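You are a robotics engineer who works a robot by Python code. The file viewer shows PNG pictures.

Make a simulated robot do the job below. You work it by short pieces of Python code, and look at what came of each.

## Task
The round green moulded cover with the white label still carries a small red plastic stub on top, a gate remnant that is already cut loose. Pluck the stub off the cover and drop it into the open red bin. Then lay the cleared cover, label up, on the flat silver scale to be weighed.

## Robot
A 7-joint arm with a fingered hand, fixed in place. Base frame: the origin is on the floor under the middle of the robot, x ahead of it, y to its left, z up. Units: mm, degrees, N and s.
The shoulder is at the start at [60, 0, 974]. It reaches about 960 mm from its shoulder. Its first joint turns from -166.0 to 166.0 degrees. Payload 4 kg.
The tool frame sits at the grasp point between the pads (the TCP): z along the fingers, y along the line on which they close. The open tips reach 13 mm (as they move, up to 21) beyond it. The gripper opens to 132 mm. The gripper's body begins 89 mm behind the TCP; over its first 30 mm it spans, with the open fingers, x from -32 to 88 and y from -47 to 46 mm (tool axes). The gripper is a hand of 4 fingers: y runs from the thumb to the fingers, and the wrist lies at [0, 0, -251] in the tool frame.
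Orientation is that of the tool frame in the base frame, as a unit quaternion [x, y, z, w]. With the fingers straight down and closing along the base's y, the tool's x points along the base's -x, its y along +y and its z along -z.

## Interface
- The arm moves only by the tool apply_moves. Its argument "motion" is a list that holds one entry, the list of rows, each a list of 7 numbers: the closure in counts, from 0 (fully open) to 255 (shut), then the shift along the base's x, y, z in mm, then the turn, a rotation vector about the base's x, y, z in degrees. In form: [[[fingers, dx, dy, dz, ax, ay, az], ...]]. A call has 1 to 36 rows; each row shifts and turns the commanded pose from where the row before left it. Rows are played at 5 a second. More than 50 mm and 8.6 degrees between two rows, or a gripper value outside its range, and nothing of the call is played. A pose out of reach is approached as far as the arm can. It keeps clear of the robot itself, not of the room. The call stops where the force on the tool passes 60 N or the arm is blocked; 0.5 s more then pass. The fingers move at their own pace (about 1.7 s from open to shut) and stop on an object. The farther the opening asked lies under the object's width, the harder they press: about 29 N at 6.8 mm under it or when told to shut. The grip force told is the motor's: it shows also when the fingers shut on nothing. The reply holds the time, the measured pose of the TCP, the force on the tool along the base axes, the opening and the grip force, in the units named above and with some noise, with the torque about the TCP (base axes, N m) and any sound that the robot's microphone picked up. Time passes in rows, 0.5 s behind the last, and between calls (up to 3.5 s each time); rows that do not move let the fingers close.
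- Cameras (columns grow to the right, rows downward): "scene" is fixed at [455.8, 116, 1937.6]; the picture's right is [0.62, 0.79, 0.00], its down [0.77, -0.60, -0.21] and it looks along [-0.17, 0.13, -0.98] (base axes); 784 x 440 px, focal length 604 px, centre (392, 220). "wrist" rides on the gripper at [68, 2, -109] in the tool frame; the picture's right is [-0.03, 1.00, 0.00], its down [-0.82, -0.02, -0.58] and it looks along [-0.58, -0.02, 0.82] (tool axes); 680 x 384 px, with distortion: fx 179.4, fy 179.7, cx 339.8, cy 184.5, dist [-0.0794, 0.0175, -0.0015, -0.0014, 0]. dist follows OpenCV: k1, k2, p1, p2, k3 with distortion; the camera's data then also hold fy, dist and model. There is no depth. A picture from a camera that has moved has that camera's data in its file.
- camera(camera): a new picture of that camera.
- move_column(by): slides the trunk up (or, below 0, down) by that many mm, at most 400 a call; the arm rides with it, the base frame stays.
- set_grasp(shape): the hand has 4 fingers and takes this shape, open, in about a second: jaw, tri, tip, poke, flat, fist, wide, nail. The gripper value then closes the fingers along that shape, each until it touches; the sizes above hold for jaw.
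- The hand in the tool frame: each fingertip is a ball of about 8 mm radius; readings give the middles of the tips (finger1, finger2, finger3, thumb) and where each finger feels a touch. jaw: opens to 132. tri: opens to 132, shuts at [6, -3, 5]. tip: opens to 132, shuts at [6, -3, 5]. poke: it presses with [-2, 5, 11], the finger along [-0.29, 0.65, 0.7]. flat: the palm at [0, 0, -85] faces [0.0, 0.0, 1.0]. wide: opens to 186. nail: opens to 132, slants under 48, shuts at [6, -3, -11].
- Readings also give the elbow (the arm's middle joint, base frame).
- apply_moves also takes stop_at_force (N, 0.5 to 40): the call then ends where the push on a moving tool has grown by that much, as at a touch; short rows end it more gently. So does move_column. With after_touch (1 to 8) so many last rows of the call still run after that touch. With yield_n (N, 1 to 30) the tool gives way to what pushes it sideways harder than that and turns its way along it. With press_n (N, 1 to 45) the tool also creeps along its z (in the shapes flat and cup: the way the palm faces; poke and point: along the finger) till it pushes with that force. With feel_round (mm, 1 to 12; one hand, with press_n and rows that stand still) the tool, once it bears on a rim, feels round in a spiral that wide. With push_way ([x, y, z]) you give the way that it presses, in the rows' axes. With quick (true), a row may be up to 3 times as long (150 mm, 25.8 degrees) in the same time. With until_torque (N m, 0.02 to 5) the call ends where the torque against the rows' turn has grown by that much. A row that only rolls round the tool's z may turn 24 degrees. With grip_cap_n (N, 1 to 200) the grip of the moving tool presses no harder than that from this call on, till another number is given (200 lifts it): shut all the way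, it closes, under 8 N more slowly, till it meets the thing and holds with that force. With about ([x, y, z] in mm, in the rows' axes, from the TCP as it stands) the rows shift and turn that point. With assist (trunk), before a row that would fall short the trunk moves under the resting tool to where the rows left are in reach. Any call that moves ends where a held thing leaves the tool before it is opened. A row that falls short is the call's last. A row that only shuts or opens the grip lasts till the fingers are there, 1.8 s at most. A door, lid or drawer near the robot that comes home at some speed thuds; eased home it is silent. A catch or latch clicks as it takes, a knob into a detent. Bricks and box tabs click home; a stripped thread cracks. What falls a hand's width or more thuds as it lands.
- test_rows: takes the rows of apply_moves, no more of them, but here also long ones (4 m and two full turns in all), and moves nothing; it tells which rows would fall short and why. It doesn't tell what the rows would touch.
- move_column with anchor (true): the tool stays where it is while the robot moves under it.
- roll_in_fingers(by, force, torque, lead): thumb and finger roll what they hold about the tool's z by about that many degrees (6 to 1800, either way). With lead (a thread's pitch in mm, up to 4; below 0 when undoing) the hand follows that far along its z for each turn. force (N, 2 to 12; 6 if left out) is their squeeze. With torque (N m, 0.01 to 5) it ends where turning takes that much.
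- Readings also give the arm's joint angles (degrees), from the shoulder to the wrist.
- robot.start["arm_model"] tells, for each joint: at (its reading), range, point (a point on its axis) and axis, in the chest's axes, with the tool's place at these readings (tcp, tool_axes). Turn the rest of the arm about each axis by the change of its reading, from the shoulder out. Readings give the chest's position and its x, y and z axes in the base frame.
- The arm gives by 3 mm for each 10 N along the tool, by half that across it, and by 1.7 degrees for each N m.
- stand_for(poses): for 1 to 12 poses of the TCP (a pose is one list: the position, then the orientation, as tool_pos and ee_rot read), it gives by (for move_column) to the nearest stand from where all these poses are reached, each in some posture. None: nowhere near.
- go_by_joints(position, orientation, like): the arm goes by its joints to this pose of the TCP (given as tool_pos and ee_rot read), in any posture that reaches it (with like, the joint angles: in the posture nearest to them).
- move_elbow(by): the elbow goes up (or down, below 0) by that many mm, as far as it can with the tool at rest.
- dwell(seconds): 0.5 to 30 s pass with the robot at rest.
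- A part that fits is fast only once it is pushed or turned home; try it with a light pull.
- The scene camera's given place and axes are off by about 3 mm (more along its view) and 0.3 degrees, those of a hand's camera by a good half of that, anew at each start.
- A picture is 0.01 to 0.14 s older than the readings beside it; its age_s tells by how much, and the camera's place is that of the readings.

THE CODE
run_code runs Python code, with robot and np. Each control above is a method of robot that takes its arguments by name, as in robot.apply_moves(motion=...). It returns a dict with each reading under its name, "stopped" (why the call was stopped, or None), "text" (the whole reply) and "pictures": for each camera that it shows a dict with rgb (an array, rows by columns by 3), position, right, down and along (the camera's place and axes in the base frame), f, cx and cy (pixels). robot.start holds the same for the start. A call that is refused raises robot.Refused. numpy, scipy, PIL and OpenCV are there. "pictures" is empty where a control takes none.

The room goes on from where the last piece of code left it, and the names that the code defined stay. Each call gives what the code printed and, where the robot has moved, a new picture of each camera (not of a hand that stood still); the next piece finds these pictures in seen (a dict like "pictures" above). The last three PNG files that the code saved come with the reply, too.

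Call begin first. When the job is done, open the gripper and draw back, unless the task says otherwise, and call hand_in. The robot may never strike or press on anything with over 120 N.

Request:
begin()

```text
The code runs in /workdir/runs/start0.
t: 0.0
tool_pos: [576.5, -41.3, 753.1]
ee_rot: [0.0, 1.0, 0.0, 0.0]
contact_force: [-0.4, 0.0, -0.2]
wrist_torque: [-0.01, -0.05, 0.02]
opening: 131.9
gripper_force: 0.0
shape: jaw
fingertips: [[18.6, 74.6, 4.7], [-18.2, 74.2, 4.5], [-17.6, -74.2, 5.0], [18.0, -73.5, 5.0]]
joint angles: [10.7, 41.2, 8.6, 97.9, -8.6, 41.5, -87.8]
elbow: [330.9, -43.8, 1225.1]
trunk travel left (down, up): [-419.0, 171.0]
chest position: [1.6, 0.1, 973.5]
chest axes: [[1.0, 0.0, -0.0002], [0.0, 1.0, 0.0], [0.0002, 0.0, 1.0]]
at 0 s; pictures: scene, wrist
```

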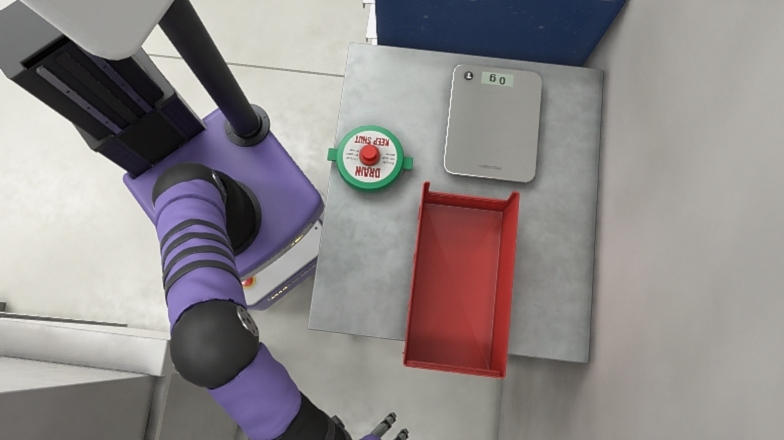

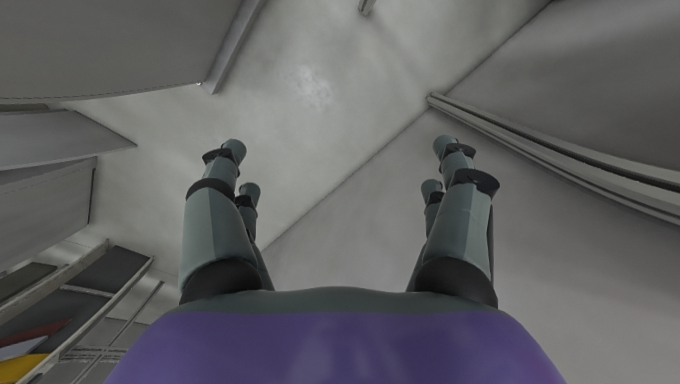

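```python
import numpy as np, cv2
from PIL import Image
s=robot.start
print({k:v for k,v in s.items() if k not in('pictures','text')})
for k,p in s['pictures'].items():
    print(k,{a:b for a,b in p.items() if a!='rgb'})
im=s['pictures']['scene']['rgb']
Image.fromarray(im[100:220,310:430]).resize((960,960),Image.LANCZOS).save('a.png')
Image.fromarray(im[20:400,280:640]).resize((1080,1140),Image.LANCZOS).save('b.png')
```

```text
{'stopped': None, 't': 0.0, 'tool_pos': [576.5, -41.3, 753.1], 'ee_rot': [0.0, 1.0, 0.0, 0.0], 'contact_force': [-0.4, 0.0, -0.2], 'wrist_torque': [-0.01, -0.05, 0.02], 'opening': 131.9, 'gripper_force': 0.0, 'shape': 'jaw', 'fingertips': [[18.6, 74.6, 4.7], [-18.2, 74.2, 4.5], [-17.6, -74.2, 5.0], [18.0, -73.5, 5.0]], 'joint angles': [10.7, 41.2, 8.6, 97.9, -8.6, 41.5, -87.8], 'elbow': [330.9, -43.8, 1225.1], 'trunk travel left (down, up)': [-419.0, 171.0], 'chest position': [1.6, 0.1, 973.5], 'chest axes': [[1.0, 0.0, -0.0002], [0.0, 1.0, 0.0], [0.0002, 0.0, 1.0]], 'arm_model': {'at': [10.7, 41.15, 8.59, 97.93, -8.57, 41.52, -87.76], 'range': [[-164.0, 164.0], [-84.0, 118.0], [-147.0, 147.0], [2.0, 147.0], [-164.0, 164.0], [-115.0, 115.0], [-172.0, 172.0]], 'point': [[59.8, 0.0, -165.4], [59.8, 0.0, 0.2], [131.5, -13.6, 83.7], [327.2, -44.9, 254.2], [425.3, -46.7, 199.7], [574.3, -41.0, 31.6], [574.3, -41.0, -38.4]], 'axis': [[0.0002, 0.0, -1.0], [0.1856, 0.9826, 0.0001], [0.6465, -0.1222, 0.7531], [0.073, 0.9925, 0.0984], [0.663, 0.0254, -0.7482], [-0.0389, 0.9992, -0.0005], [0.0008, -0.0005, -1.0]], 'slides': [False, False, False, False, False, False, False], 'tcp': [574.5, -41.1, -219.8], 'tool_axes': [[-1.0, 0.0002, -0.0008], [0.0002, 1.0, -0.0005], [0.0008, -0.0005, -1.0]]}}
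scene {'position': array([ 455.8,  116. , 1937.6]), 'right': array([0.6175, 0.7866, 0.    ]), 'down': array([ 0.7683, -0.6032, -0.214 ]), 'along': array([-0.1683,  0.1322, -0.9768]), 'f': 604.4, 'cx': 392.0, 'cy': 220.0, 'age_s': 0.111}
wrist {'position': array([506.5, -39.5, 862.6]), 'right': array([2.710e-02, 9.997e-01, 3.000e-04]), 'down': array([ 0.8154, -0.0222,  0.5783]), 'along': array([ 0.5781, -0.0155, -0.8158]), 'f': 179.4, 'cx': 339.8, 'cy': 184.5, 'fy': 179.7, 'dist': array([-0.0794,  0.0175, -0.0015, -0.0014,  0.    ]), 'model': 'radial', 'age_s': 0.121}
at 0 s; pictures: a.png, b.png
```

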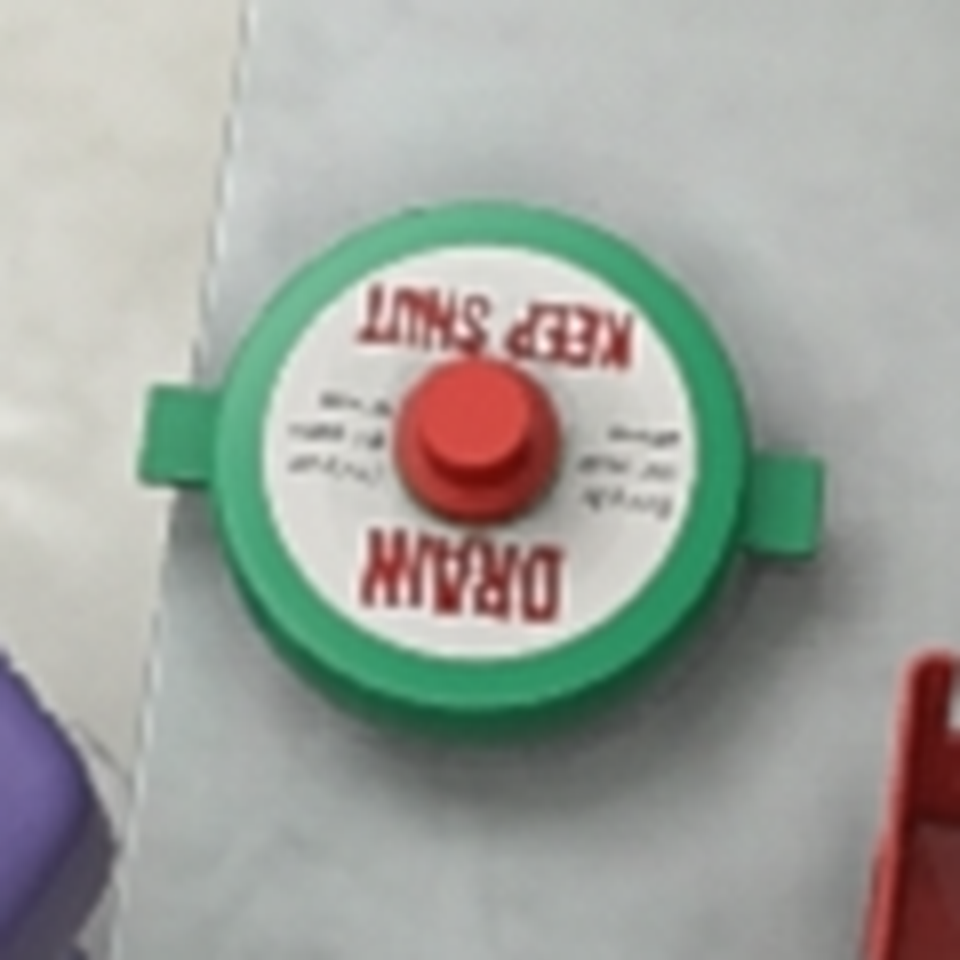

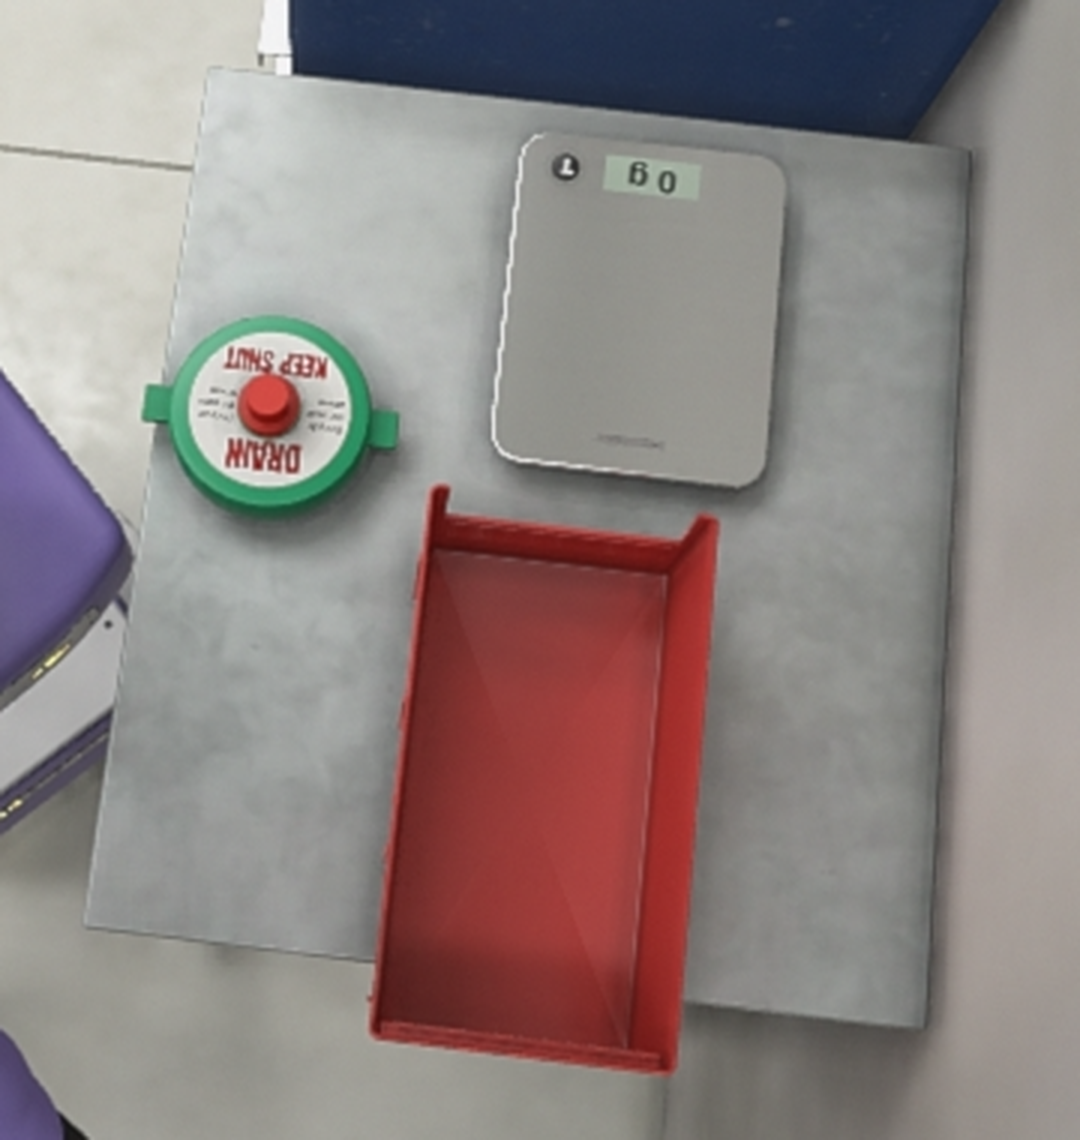

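```python
from scipy.spatial.transform import Rotation as R
np.set_printoptions(precision=1,suppress=True)
def ray(p,u,v):
    if 'dist' in p:
        K=np.array([[p['f'],0,p['cx']],[0,p['fy'],p['cy']],[0,0,1]])
        x,y=cv2.undistortPointsIter(np.array([[[u,v]]],float),K,np.array(p['dist'],float),None,None,(3,100,1e-9))[0,0]
    else:
        x,y=(u-p['cx'])/p['f'],(v-p['cy'])/p['f']
    d=np.array(p['along'])+x*np.array(p['right'])+y*np.array(p['down'])
    return np.array(p['position'],float),d
def atz(p,u,v,z):
    o,d=ray(p,u,v); return o+d*(z-o[2])/d[2]
def proj(p,X):
    X=np.atleast_2d(X)-p['position']
    c=np.stack([X@p['right'],X@p['down'],X@p['along']],1)
    K=np.array([[p['f'],0,p['cx']],[0,p.get('fy',p['f']),p['cy']],[0,0,1]])
    return cv2.projectPoints(c,np.zeros(3),np.zeros(3),K,np.array(p.get('dist',np.zeros(5)),float))[0][:,0]
def tri(obs):
    A=np.zeros((3,3));b=np.zeros(3)
    rs=[]
    for p,u,v in obs:
        o,d=ray(p,u,v);d=d/np.linalg.norm(d);M=np.eye(3)-np.outer(d,d);A+=M;b+=M@o;rs.append((M,o))
    X=np.linalg.solve(A,b)
    return X,[round(float(np.linalg.norm(M@(X-o))),1) for M,o in rs]
S0=s['pictures']['scene']
for z in (500,700,900):
    print(z)
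    for n,(u,v) in dict(stub=(369.5,152),t1=(350,43),t2=(308,329),t3=(589,362),t4=(604,70),scale=(493,125),bin=(462,285),tabL=(328,154),tabR=(412,163)).items():
        print('  ',n,atz(S0,u,v,z))
```

```text
500
   stub [ 36.7 373.7 500. ]
   t1 [-230.2  515.7  500. ]
   t2 [292.2  -5.6 500. ]
   t3 [754.6 461.5 500. ]
   t4 [234.2 984.2 500. ]
   scale [172.5 662.4 500. ]
   bin [435.4 343.8 500. ]
   tabL [-23.1 289.1 500. ]
   tabR [124.7 439.3 500. ]
700
   stub [ 95.  337.8 700. ]
   t1 [-134.8  460.1  700. ]
   t2 [314.9  11.3 700. ]
   t3 [713.  413.5 700. ]
   t4 [265.  863.4 700. ]
   scale [211.9 586.4 700. ]
   bin [438.3 312.1 700. ]
   tabL [ 43.6 265.  700. ]
   tabR [170.8 394.3 700. ]
900
   stub [153.3 302.  900. ]
   t1 [-39.3 404.5 900. ]
   t2 [337.7  28.2 900. ]
   t3 [671.5 365.4 900. ]
   t4 [295.9 742.6 900. ]
   scale [251.3 510.4 900. ]
   bin [441.1 280.4 900. ]
   tabL [110.2 240.9 900. ]
   tabR [216.8 349.3 900. ]
at 0 s; pictures: none, as the robot has not moved
```

```python
last={}
def show(r,keys=('stopped','tool_pos','ee_rot','contact_force','opening','gripper_force','joint angles','elbow')):
    global last
    last=r
    print({k:r.get(k) for k in keys})
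    extra=[l for l in r['text'].split('\n') if not any(l.startswith(k) for k in ('t:','tool_pos','ee_rot','contact_force','opening','gripper_force','joint angles','elbow','chest','trunk','shape','fingertips','wrist_torque'))]
    if extra: print('  ',extra)
def rows_to(p0,q0,p1,q1,g,step=40,astep=7):
    dp=np.array(p1,float)-p0
    rv=(R.from_quat(q1)*R.from_quat(q0).inv()).as_rotvec(degrees=True)
    n=int(max(1,np.ceil(np.linalg.norm(dp)/step),np.ceil(np.linalg.norm(rv)/astep)))
    return [[g,*map(float,dp/n),*map(float,rv/n)] for _ in range(n)]
r=robot.move_column(by=150);show(r)
r=robot.apply_moves(motion=[[[0,0,0,40,0,0,0]]*5]);show(r)
```

```text
{'stopped': "the arm was blocked (the scanner: something stands in the trunk's way); the commanded pose is now the measured one", 'tool_pos': [576.1, -40.7, 772.7], 'ee_rot': [0.0, 1.0, 0.0, 0.0], 'contact_force': [0.6, 0.3, -1.1], 'opening': 131.9, 'gripper_force': 0.1, 'joint angles': [10.5, 41.0, 8.4, 97.6, -8.3, 41.9, -88.0], 'elbow': [327.6, -43.2, 1245.5]}
   ['stops so far: 1', "stopped: the arm was blocked (the scanner: something stands in the trunk's way); the commanded pose is now the measured one"]
{'stopped': None, 'tool_pos': [574.5, -41.8, 972.1], 'ee_rot': [0.0, 1.0, 0.0, 0.001], 'contact_force': [-0.4, -0.2, -0.2], 'opening': 131.9, 'gripper_force': 0.0, 'joint angles': [12.6, 26.1, 11.4, 85.2, -5.4, 69.2, -90.4], 'elbow': [251.1, -36.1, 1305.8]}
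   ["joints allow a turn about the tool's z of: [310.0, -120.0]", 'stops so far: 1']
at 3 s; pictures: scene, wrist
```

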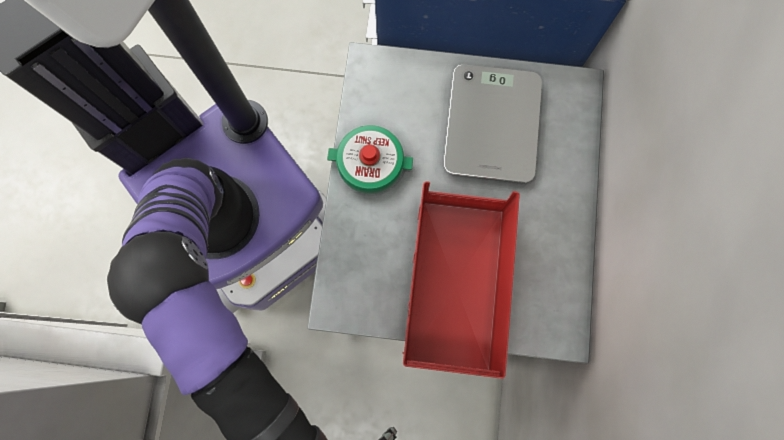

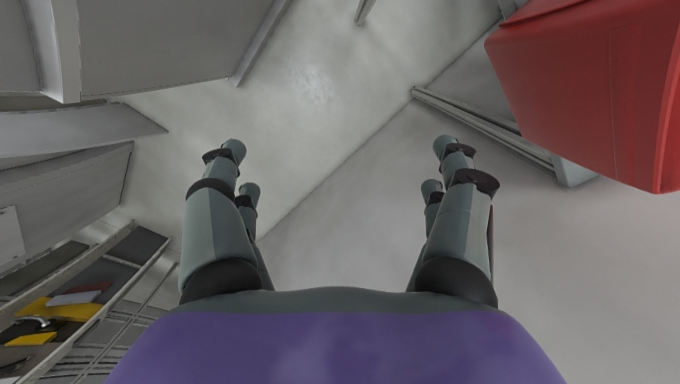

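```python
W1=seen['wrist'];S1=seen['scene']
Image.fromarray(W1['rgb'][0:220,440:680]).resize((1200,1100),Image.LANCZOS).save('a.png')
for sc in [(404,366),(505,377)]:
    for wr in [(660,193),(485,42)]:
        print(sc,wr,tri([(S1,*sc),(W1,*wr)]))
print(tri([(S1,589,362),(W1,568,187)]))
print(last['text'])
```

```text
(404, 366) (660, 193) (array([ 518.1,  105.4, 1026. ]), [38.2, 38.2])
(404, 366) (485, 42) (array([487.9, 118.4, 847. ]), [0.8, 0.8])
(505, 377) (660, 193) (array([597.8, 229.4, 970.6]), [4.8, 4.8])
(505, 377) (485, 42) (array([551.8, 228.2, 740.2]), [78.8, 78.8])
(array([689.7, 377.6, 840.5]), [6.2, 6.2])
t: 3.4
tool_pos: [574.5, -41.8, 972.1]
ee_rot: [0.0, 1.0, 0.0, 0.001]
contact_force: [-0.4, -0.2, -0.2]
wrist_torque: [-0.02, -0.01, -0.02]
opening: 131.9
gripper_force: 0.0
shape: jaw
fingertips: [[18.6, 74.6, 4.7], [-18.2, 74.2, 4.5], [-17.6, -74.2, 5.0], [18.0, -73.5, 5.0]]
joint angles: [12.6, 26.1, 11.4, 85.2, -5.4, 69.2, -90.4]
elbow: [251.1, -36.1, 1305.8]
joints allow a turn about the tool's z of: [310.0, -120.0]
trunk travel left (down, up): [-438.0, 152.0]
chest position: [-0.1, 0.5, 991.0]
chest axes: [[1.0, 0.0, -0.0004], [0.0, 1.0, -0.0001], [0.0004, 0.0001, 1.0]]
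stops so far: 1
at 3 s; pictures: a.png
```

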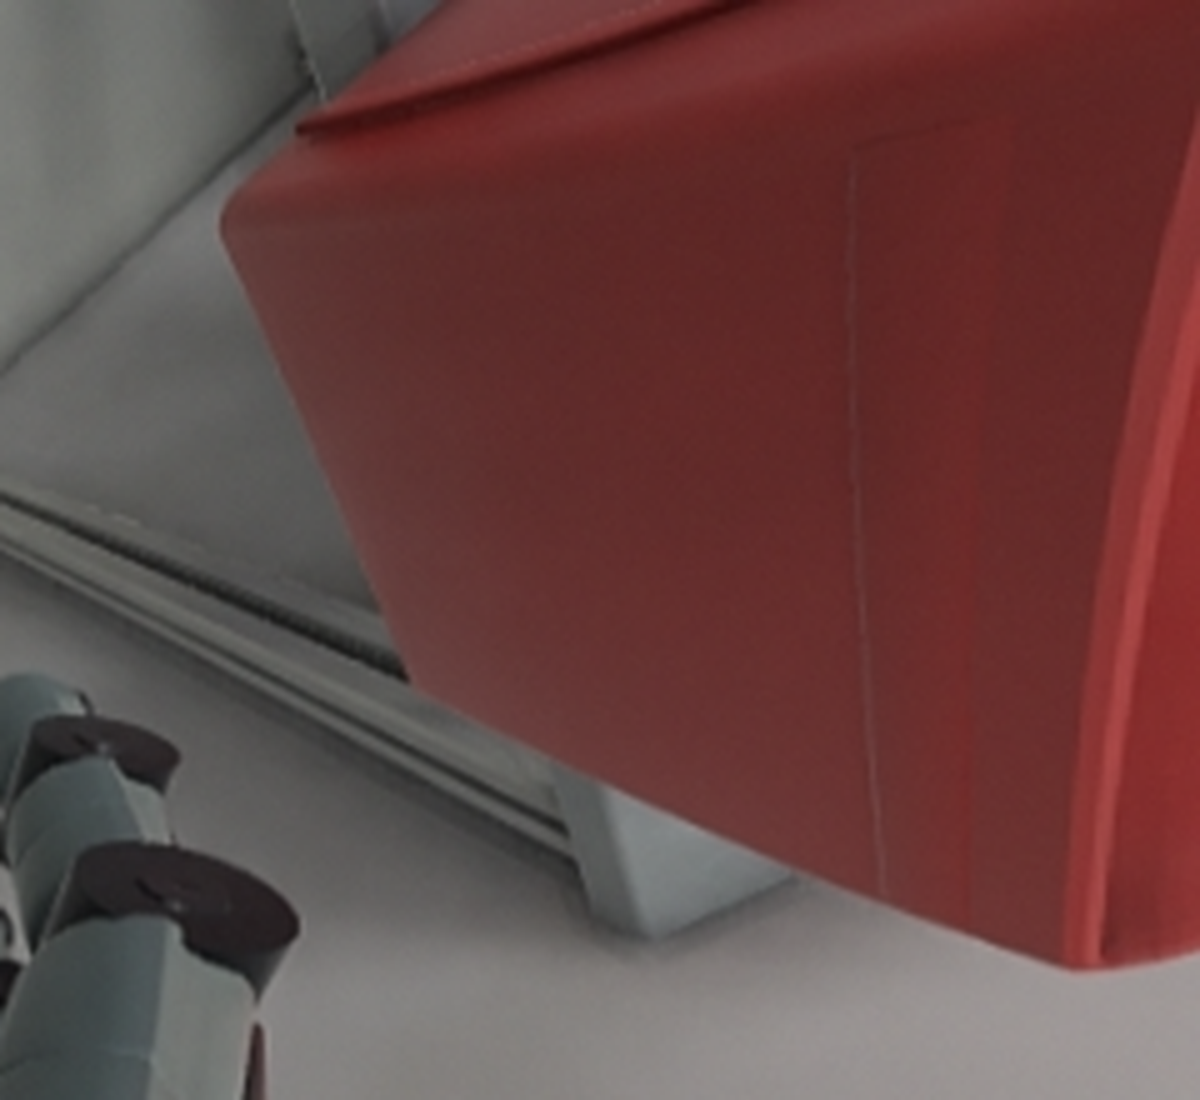

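```python
def qdown(yaw,tilt=0):
    return (R.from_euler('z',yaw,degrees=True)*R.from_euler('y',tilt,degrees=True)*R.from_quat([0,1,0,0])).as_quat()
def path(wps,g,step=40,astep=7):
    p,q=np.array(last['tool_pos']),np.array(last['ee_rot']);rows=[]
    for p1,q1 in wps:
        rows+=rows_to(p,q,p1,q1,g,step,astep);p,q=np.array(p1,float),q1
    return rows
rows=path([([560,-40,1090],qdown(0)),([380,220,1090],qdown(45)),([200,350,1060],qdown(45))],0)
print(len(rows))
print(robot.test_rows(motion=[rows])['text'])
for P in ([140,310,860],[140,310,1050],[240,540,880],[440,290,1000]):
    print(P,robot.stand_for(poses=[[*P,*map(float,qdown(45))]])['text'])
```

```text
17
every row is in reach
fingertips at the last pose, as now bent (base frame): [[136.0, 391.0, 1056.0], [161.0, 416.0, 1056.0], [266.0, 311.0, 1056.0], [241.0, 286.0, 1056.0]]
[140, 310, 860] by: 0.0
[140, 310, 1050] by: 0.0
[240, 540, 880] by: 100.0
[440, 290, 1000] by: 0.0
at 3 s; pictures: scene, wrist
```

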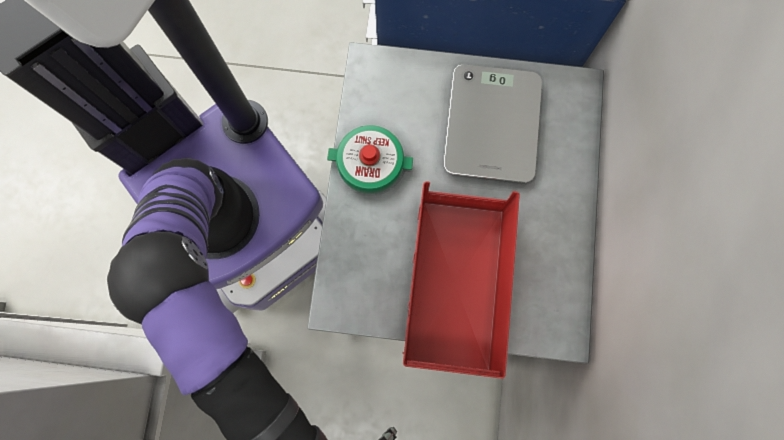

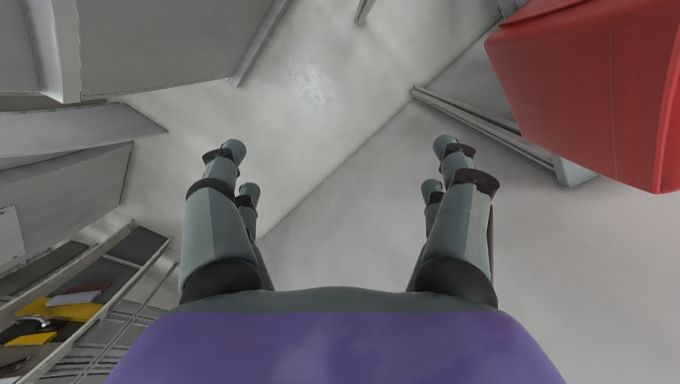

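```python
def go(wps,g,step=40,astep=7,**kw):
    rows=path(wps,g,step,astep)
    r=robot.apply_moves(motion=[rows],**kw);show(r);return r
r=go([([560,-40,1090],qdown(0)),([380,220,1090],qdown(45))],0)
```

```text
{'stopped': None, 'tool_pos': [380.9, 221.5, 1089.7], 'ee_rot': [-0.381, 0.924, 0.0, 0.001], 'contact_force': [-0.1, -0.2, -0.3], 'opening': 131.9, 'gripper_force': 0.1, 'joint angles': [-5.9, 3.5, 30.3, 96.2, -1.9, 80.7, -98.5], 'elbow': [112.7, 23.5, 1357.4]}
   ["joints allow a turn about the tool's z of: [270.0, -70.0]", 'stops so far: 1']
at 6 s; pictures: scene, wrist
```

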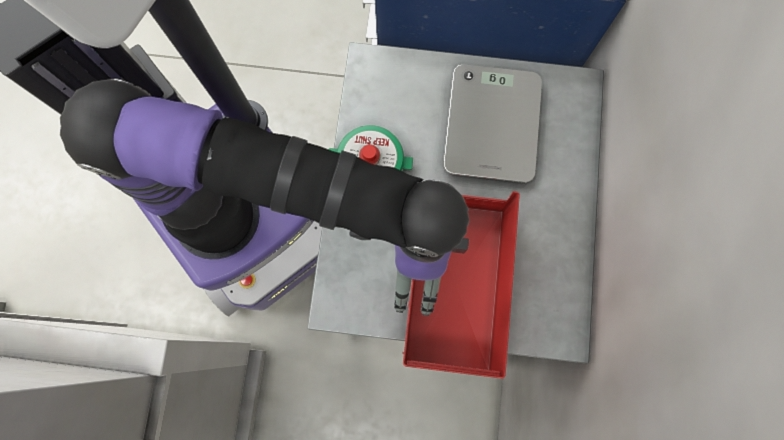

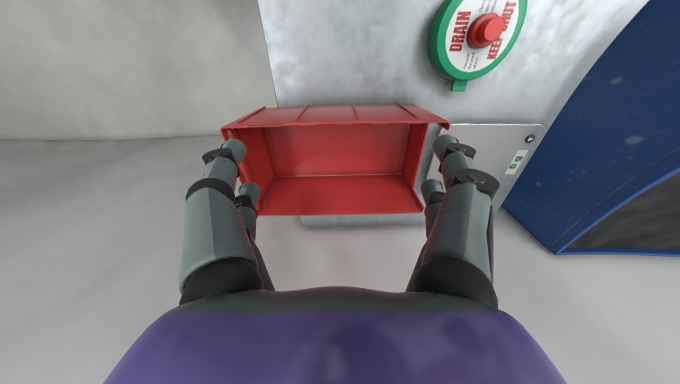

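```python
W2=seen['wrist'];S2=seen['scene']
def crop(p,x0,y0,x1,y1,k,name):
    Image.fromarray(p['rgb'][y0:y1,x0:x1]).resize(((x1-x0)*k,(y1-y0)*k),Image.BICUBIC).save(name)
crop(W2,410,0,560,110,8,'a.png')
print(tri([(S0,369,151.5),(W2,494,28)]))
print(tri([(S0,469,76),(W2,530,138)]))
print(tri([(S0,404,366),(W2,222,129)]))
print(tri([(S0,505,377),(W2,258,215)]))
print(tri([(S0,518,193),(W2,423,212)]))
print(tri([(S0,427,183),(W2,449,125)]))
print(tri([(S0,589,362),(W2,303,226)]))
```

```text
(array([143.6, 305.5, 874.1]), [1.3, 1.3])
(array([137.2, 558.2, 850.4]), [1.7, 1.7])
(array([482.5, 116.2, 984.9]), [1.9, 1.9])
(array([592.4, 226.5, 978.4]), [3.4, 3.4])
(array([386. , 436.6, 972.2]), [4.3, 4.3])
(array([275.2, 335.3, 953.2]), [2.8, 2.8])
(array([682.1, 370. , 858. ]), [5.8, 5.8])
at 6 s; pictures: a.png
```

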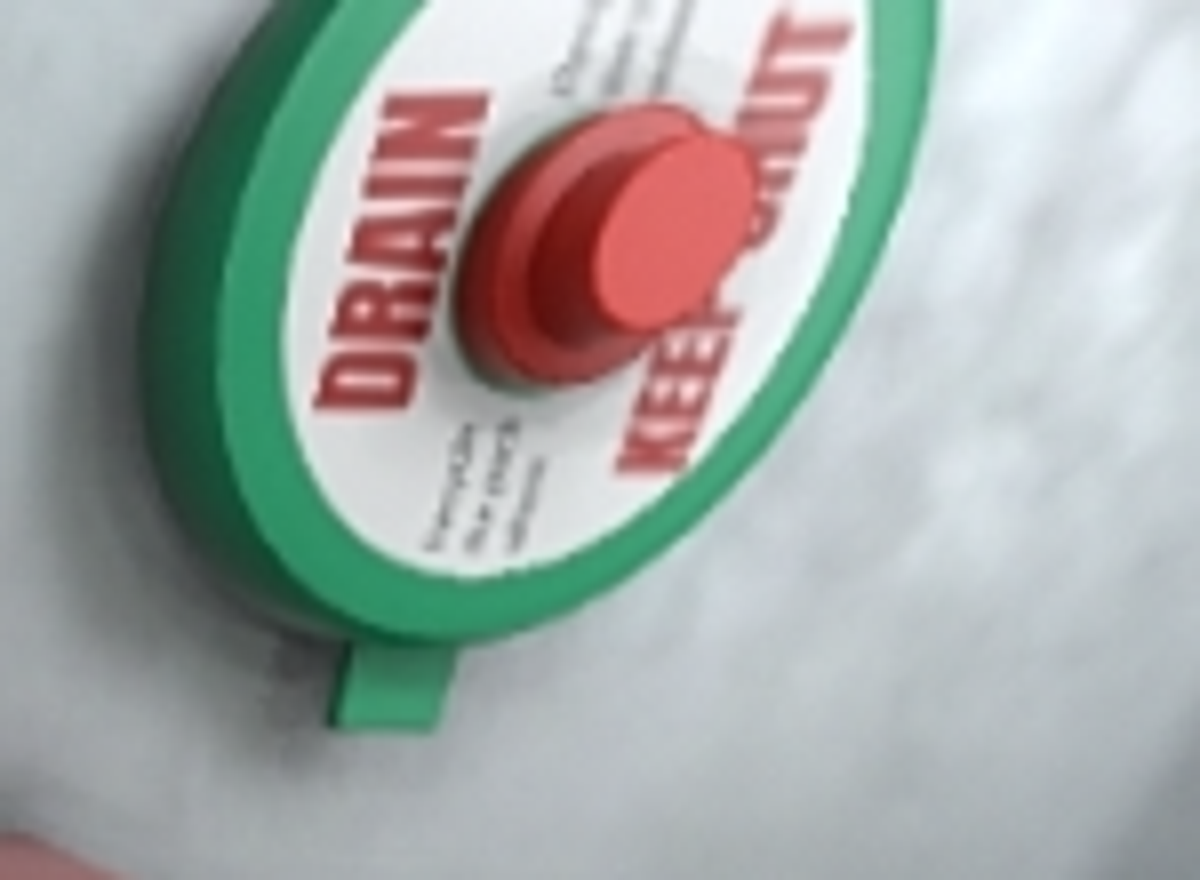

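```python
rows=path([([240,300,1060],qdown(45)),([160,322,1000],qdown(45))],0)
print(robot.test_rows(motion=[rows])['text'])
r=go([([240,300,1060],qdown(45))],0)
W3=robot.camera(camera='wrist')['pictures']['wrist']
```

```text
every row is in reach
fingertips at the last pose, as now bent (base frame): [[95.0, 360.0, 996.0], [120.0, 386.0, 996.0], [225.0, 282.0, 996.0], [200.0, 256.0, 996.0]]
{'stopped': None, 'tool_pos': [239.2, 299.3, 1060.1], 'ee_rot': [-0.385, 0.923, -0.001, -0.003], 'contact_force': [0.6, -0.4, -0.5], 'opening': 131.9, 'gripper_force': 0.0, 'joint angles': [-16.6, -3.3, 40.5, 107.6, 2.3, 75.3, -78.8], 'elbow': [59.8, 23.6, 1360.2]}
   ["joints allow a turn about the tool's z of: [250.0, -90.0]", 'stops so far: 1']
at 8 s; pictures: scene, wrist
```

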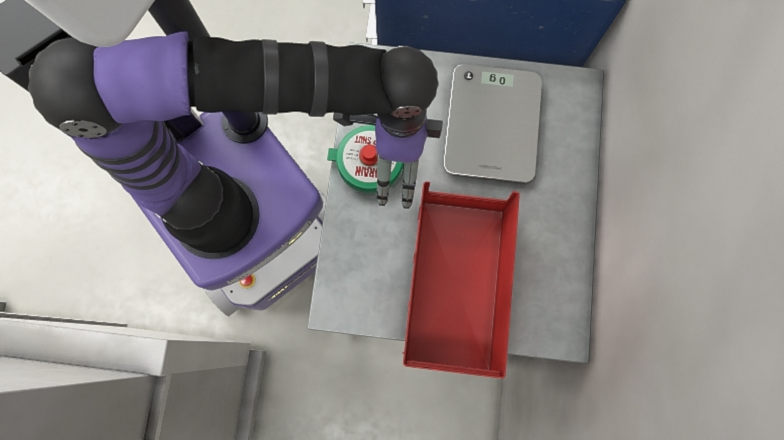

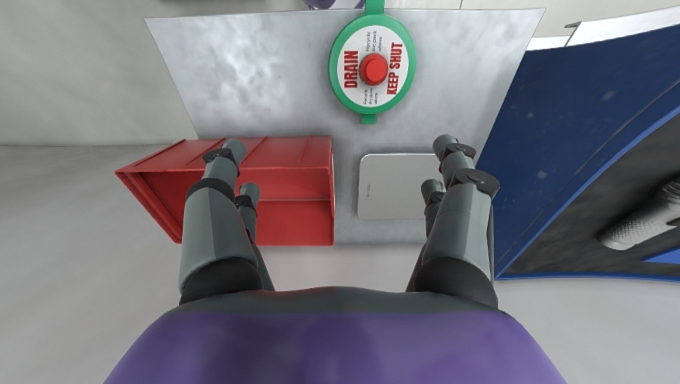

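```python
r=go([([150,312,960],qdown(45))],0,step=30)
W4=robot.camera(camera='wrist')['pictures']['wrist']
crop(W4,250,20,430,220,6,'a.png')
crop(W3,310,0,440,130,8,'b.png')
```

```text
{'stopped': None, 'tool_pos': [150.9, 310.4, 960.9], 'ee_rot': [-0.381, 0.925, 0.0, 0.001], 'contact_force': [-0.4, 0.5, 0.2], 'opening': 131.9, 'gripper_force': 0.0, 'joint angles': [-23.5, -2.7, 49.0, 124.7, 2.4, 57.0, -63.7], 'elbow': [54.7, 28.3, 1361.4]}
   ["joints allow a turn about the tool's z of: [250.0, -110.0]", 'stops so far: 1']
at 9 s; pictures: scene, wrist, a.png, b.png
```

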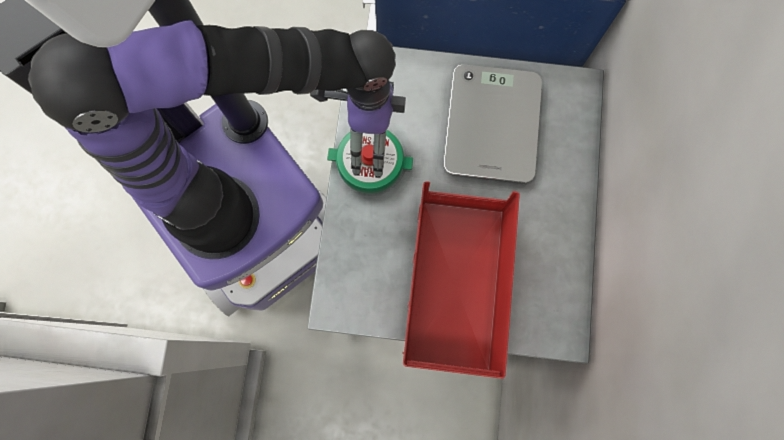

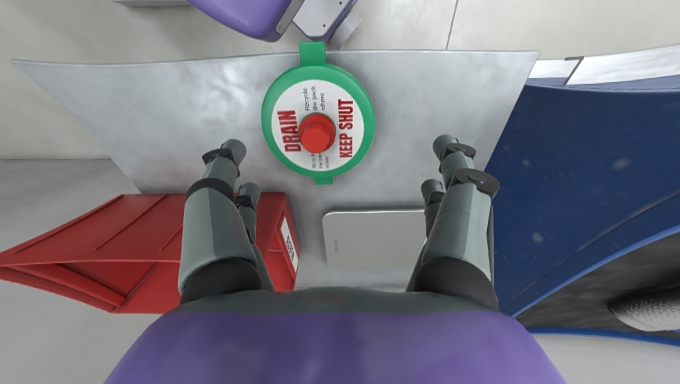

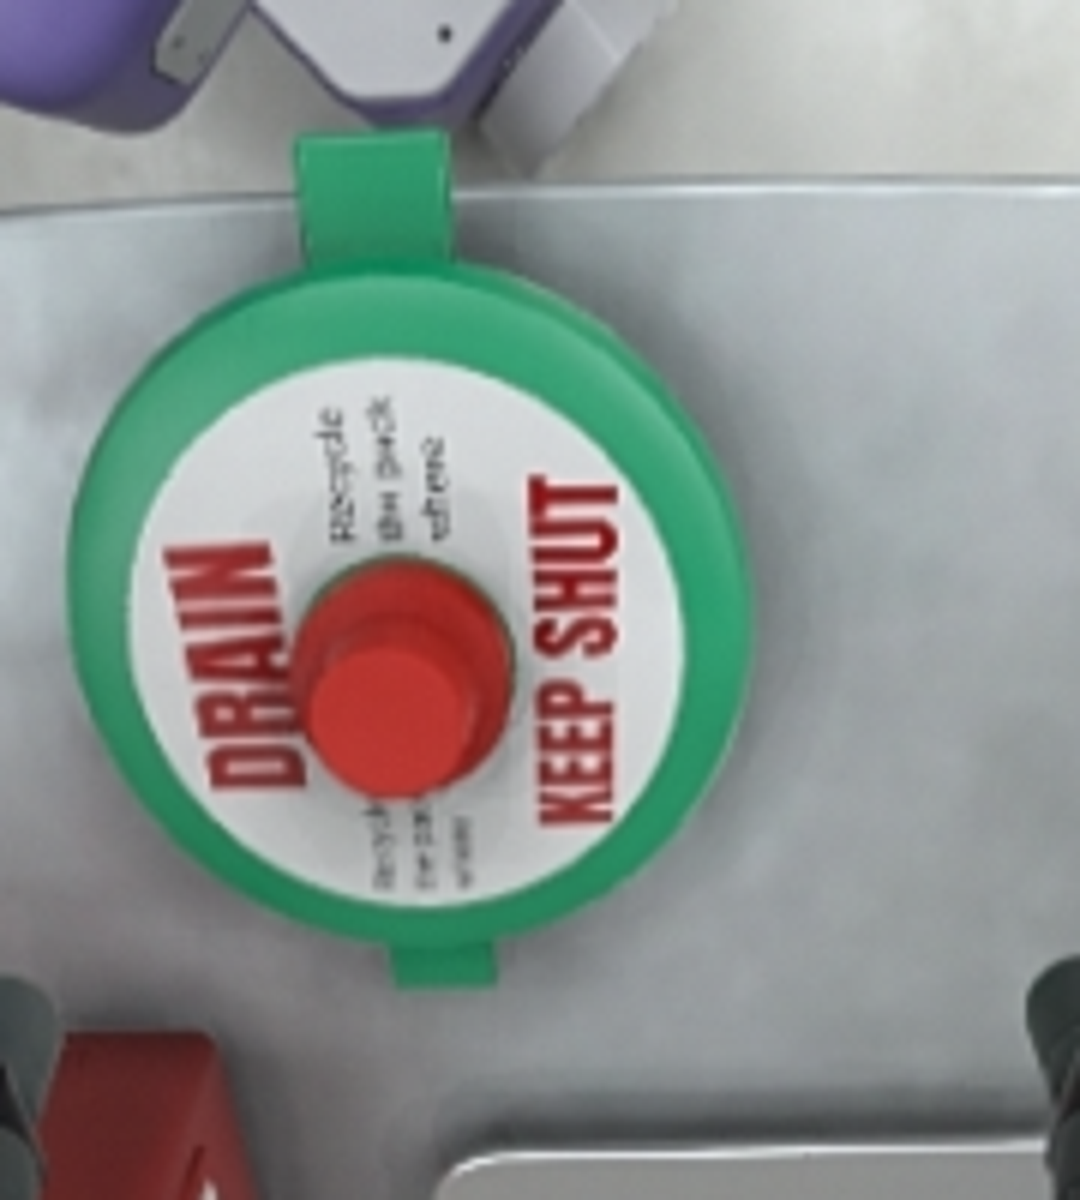

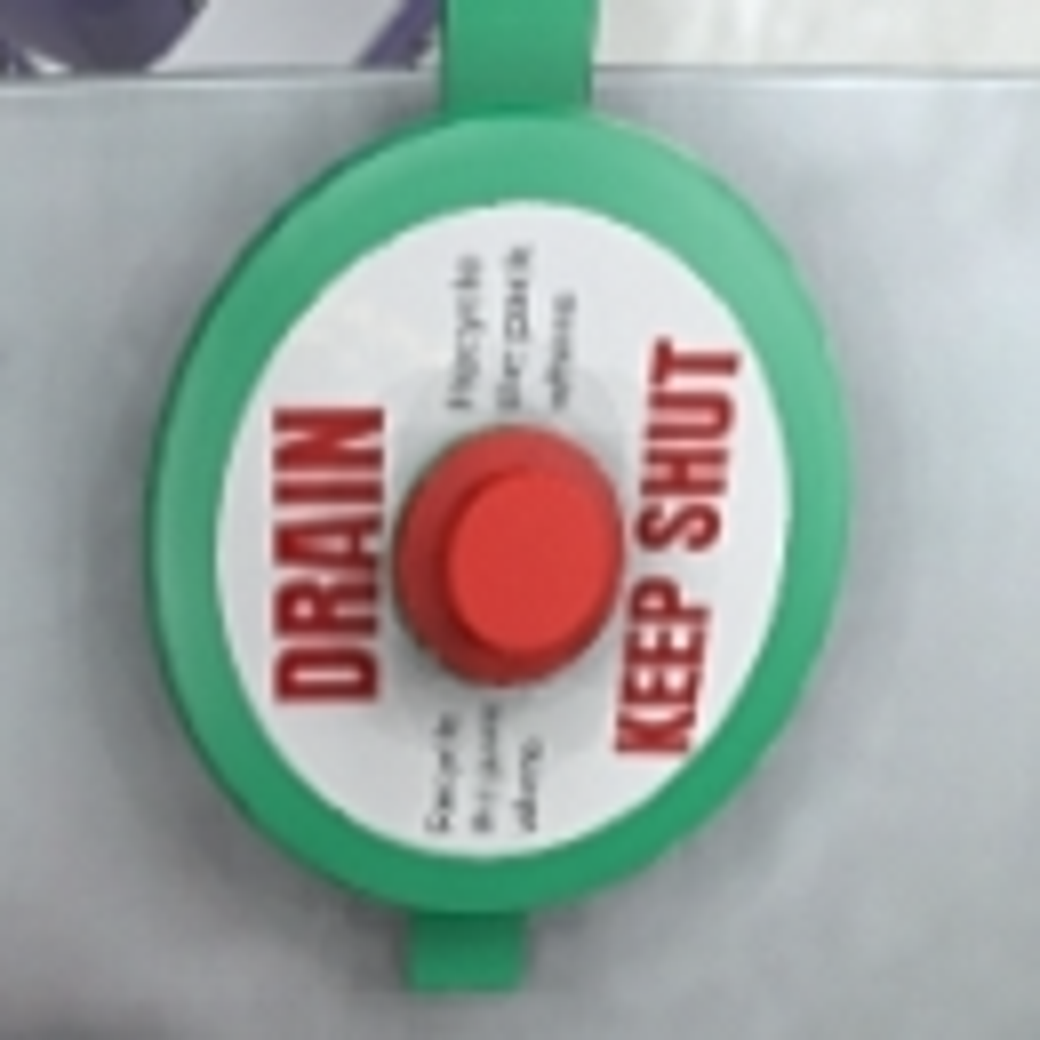

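```python
def cp(p,x0,y0,k):
    return lambda X,Y:(p,x0+(X+.5)/k-.5,y0+(Y+.5)/k-.5)
c2=cp(W2,410,0,8);c3=cp(W3,310,0,8);c4=cp(W4,250,20,6);c0=cp(S0,310,100,8)
F={'stubtop':[c2(675,232),c3(523,562),c4(388,722),c0(475,413)],
'D_tl':[c2(315,408),c3(277,702),c4(212,792),c0(558,622)],
'N_tr':[c2(388,93),c3(273,409),c4(164,547),c0(362,606)],
'K_bl':[c2(683,472),c3(688,757),c4(611,824),c0(633,312)],
'tab1':[c2(335,728),c3(412,993),c4(397,990),c0(815,556)],
'tab2':[c2(437,730),c3(522,990),c4(497,986),c0(823,458)],
}
for k,o in F.items(): print(k,tri(o[:3]),tri(o))
print('tabnear',tri([c4(297,135),c0(138,482)]),tri([c4(447,130),c0(150,385)]))
print('table',tri([(W3,144.5,18),(W4,11,60),(S0,308,329)]),tri([(W3,545,8.5),(W4,539,51.5),(S0,350,43)]))
def circ(pts):
    P=np.array(pts)[:,:2];A=np.c_[2*P,np.ones(len(P))];x=np.linalg.lstsq(A,(P**2).sum(1),rcond=None)[0]
    rr=np.sqrt(x[2]+x[0]**2+x[1]**2);return x[:2],round(rr,1),round(np.std(np.linalg.norm(P-x[:2],axis=1)),2)
for z in (870,875,880):
  print(z,'top',circ([atz(*c4(*a),z) for a in [(305,715),(388,645),(472,720),(390,799)]]),circ([atz(*c3(*a),z) for a in [(447,565),(525,472),(602,560),(520,653)]]),circ([atz(*c2(*a),z) for a in [(595,260),(700,135),(757,190),(645,331)]]))
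```

```text
stubtop (array([163.4, 290. , 909.5]), [0.8, 0.5, 0.3]) (array([161.4, 292.1, 912.4]), [3.7, 3.7, 2.8, 9.6])
D_tl (array([207.2, 278.4, 883.3]), [0.8, 0.7, 0.5]) (array([204.8, 280.5, 888. ]), [5.1, 3.0, 2.9, 9.9])
N_tr (array([175.5, 247. , 882.1]), [1.1, 0.5, 0.6]) (array([173.7, 249.2, 887.3]), [4.8, 2.9, 2.4, 8.7])
K_bl (array([160. , 339.2, 882.2]), [0.2, 0.3, 0.2]) (array([157.6, 341.2, 883.8]), [3.6, 3.2, 3.4, 10.0])
tab1 (array([227.5, 338.3, 869.6]), [0.3, 0.5, 0.3]) (array([225.1, 339.9, 872.6]), [4.1, 2.8, 2.8, 9.3])
tab2 (array([211.1, 354.7, 869.1]), [0.4, 0.6, 0.3]) (array([208.6, 356.2, 871.8]), [4.1, 3.0, 3.1, 9.8])
tabnear (array([114. , 232. , 892.4]), [1.9, 1.9]) (array([ 99.7, 247.2, 899.3]), [1.7, 1.7])
table (array([331.4,  22.2, 855.6]), [1.7, 2.4, 2.5]) (array([-76.1, 425.1, 822.2]), [2.4, 1.6, 1.0])
870 top (array([178.8, 296.6]), np.float64(16.2), np.float64(0.26)) (array([159.6, 295.6]), np.float64(14.3), np.float64(0.19)) (array([141.1, 307.1]), np.float64(13.9), np.float64(0.04))
875 top (array([176.9, 295.8]), np.float64(15.8), np.float64(0.26)) (array([160.1, 294.9]), np.float64(14.0), np.float64(0.19)) (array([144. , 305.1]), np.float64(13.7), np.float64(0.04))
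880 top (array([174.9, 295. ]), np.float64(15.4), np.float64(0.25)) (array([160.6, 294.2]), np.float64(13.8), np.float64(0.19)) (array([146.8, 303.1]), np.float64(13.5), np.float64(0.04))
at 9 s; pictures: none, as the robot has not moved
```

```python
for z in (906,909.5,913):
  print(z,'top',circ([atz(*c4(*a),z) for a in [(305,715),(388,645),(472,720),(390,799)]]),circ([atz(*c3(*a),z) for a in [(447,565),(525,472),(602,560),(520,653)]]),circ([atz(*c2(*a),z) for a in [(595,260),(700,135),(757,190),(645,331)]]))
for z in (880,882.5,885):
  print(z,'label',circ([atz(*c4(*a),z) for a in [(130,605),(390,357),(685,655),(425,908)]]),circ([atz(*c3(*a),z) for a in [(217,550),(525,202),(791,505),(485,857)]]),circ([atz(*c2(*a),z) for a in [(282,335),(470,577),(868,90),(425,2)]]))
for z in (885,888,891):
  print(z,'flange',circ([atz(*c4(*a),z) for a in [(290,670),(400,567),(510,665),(490,735)]]),circ([atz(*c3(*a),z) for a in [(398,565),(515,425),(623,545),(500,686)]]),circ([atz(*c2(*a),z) for a in [(483,290),(660,103),(555,385),(540,160)]]))
for z in (870,875,880):
  print(z,'outer',circ([atz(*c4(*a),z) for a in [(68,590),(380,275),(745,640),(435,948)]]),circ([atz(*c3(*a),z) for a in [(158,560),(520,115),(853,490),(480,913)]]),circ([atz(*c2(*a),z) for a in [(218,340),(450,640),(940,40),(355,2)]]))
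for z in (845,850,855,860):
  print(z,'bottom',circ([atz(*c2(*a),z) for a in [(142,345),(175,170),(280,2),(200,520),(300,615)]]))
print('table corners',tri([(W3,144.5,18),(W4,11,60)]),tri([(W3,545,8.5),(W4,539,51.5)]))
crop(W4,300,190,450,290,7,'a.png');crop(W3,340,135,460,235,8,'b.png');crop(W2,420,110,560,220,8,'c.png')
```

```text
906 top (array([164.8, 290.8]), np.float64(13.3), np.float64(0.22)) (array([163.2, 290.4]), np.float64(12.6), np.float64(0.17)) (array([161.8, 292.6]), np.float64(12.4), np.float64(0.04))
909.5 top (array([163.5, 290.2]), np.float64(13.1), np.float64(0.21)) (array([163.5, 289.9]), np.float64(12.4), np.float64(0.17)) (array([163.8, 291.2]), np.float64(12.2), np.float64(0.04))
913 top (array([162.1, 289.6]), np.float64(12.8), np.float64(0.21)) (array([163.9, 289.4]), np.float64(12.2), np.float64(0.17)) (array([165.8, 289.8]), np.float64(12.1), np.float64(0.04))
880 label (array([164.2, 290.9]), np.float64(50.4), np.float64(0.15)) (array([162.6, 291. ]), np.float64(50.1), np.float64(0.07)) (array([163.3, 291.7]), np.float64(49.4), np.float64(0.07))
882.5 label (array([163.4, 290.5]), np.float64(49.7), np.float64(0.14)) (array([162.8, 290.7]), np.float64(49.7), np.float64(0.07)) (array([164.6, 290.8]), np.float64(49.0), np.float64(0.07))
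885 label (array([162.5, 290.2]), np.float64(49.1), np.float64(0.14)) (array([163.1, 290.3]), np.float64(49.2), np.float64(0.07)) (array([165.9, 289.8]), np.float64(48.7), np.float64(0.07))
885 flange (array([164.7, 290. ]), np.float64(19.4), np.float64(0.26)) (array([162.4, 291.2]), np.float64(19.6), np.float64(0.19)) (array([160.5, 293.2]), np.float64(19.3), np.float64(0.05))
888 flange (array([163.7, 289.6]), np.float64(19.1), np.float64(0.25)) (array([162.6, 290.8]), np.float64(19.4), np.float64(0.19)) (array([162.1, 292. ]), np.float64(19.1), np.float64(0.05))
891 flange (array([162.6, 289.2]), np.float64(18.8), np.float64(0.25)) (array([162.9, 290.4]), np.float64(19.2), np.float64(0.18)) (array([163.7, 290.9]), np.float64(18.9), np.float64(0.05))
870 outer (array([167. , 291.8]), np.float64(64.3), np.float64(0.06)) (array([161.4, 292.4]), np.float64(62.8), np.float64(0.0)) (array([159.1, 296. ]), np.float64(61.7), np.float64(0.55))
875 outer (array([165.4, 291.1]), np.float64(62.7), np.float64(0.06)) (array([161.9, 291.7]), np.float64(61.7), np.float64(0.0)) (array([161.7, 294.2]), np.float64(60.8), np.float64(0.54))
880 outer (array([163.7, 290.4]), np.float64(61.1), np.float64(0.06)) (array([162.3, 291. ]), np.float64(60.7), np.float64(0.0)) (array([164.3, 292.3]), np.float64(59.9), np.float64(0.53))
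845 bottom (array([161.2, 291.2]), np.float64(61.6), np.float64(1.04))
850 bottom (array([163.6, 289.5]), np.float64(60.7), np.float64(1.02))
855 bottom (array([166. , 287.9]), np.float64(59.8), np.float64(1.01))
860 bottom (array([168.4, 286.2]), np.float64(59.0), np.float64(1.0))
table corners (array([335.4,  15.2, 849.2]), [0.3, 0.3]) (array([-59. , 411.5, 845.2]), [0.0, 0.0])
at 9 s; pictures: a.png, b.png, c.png
```

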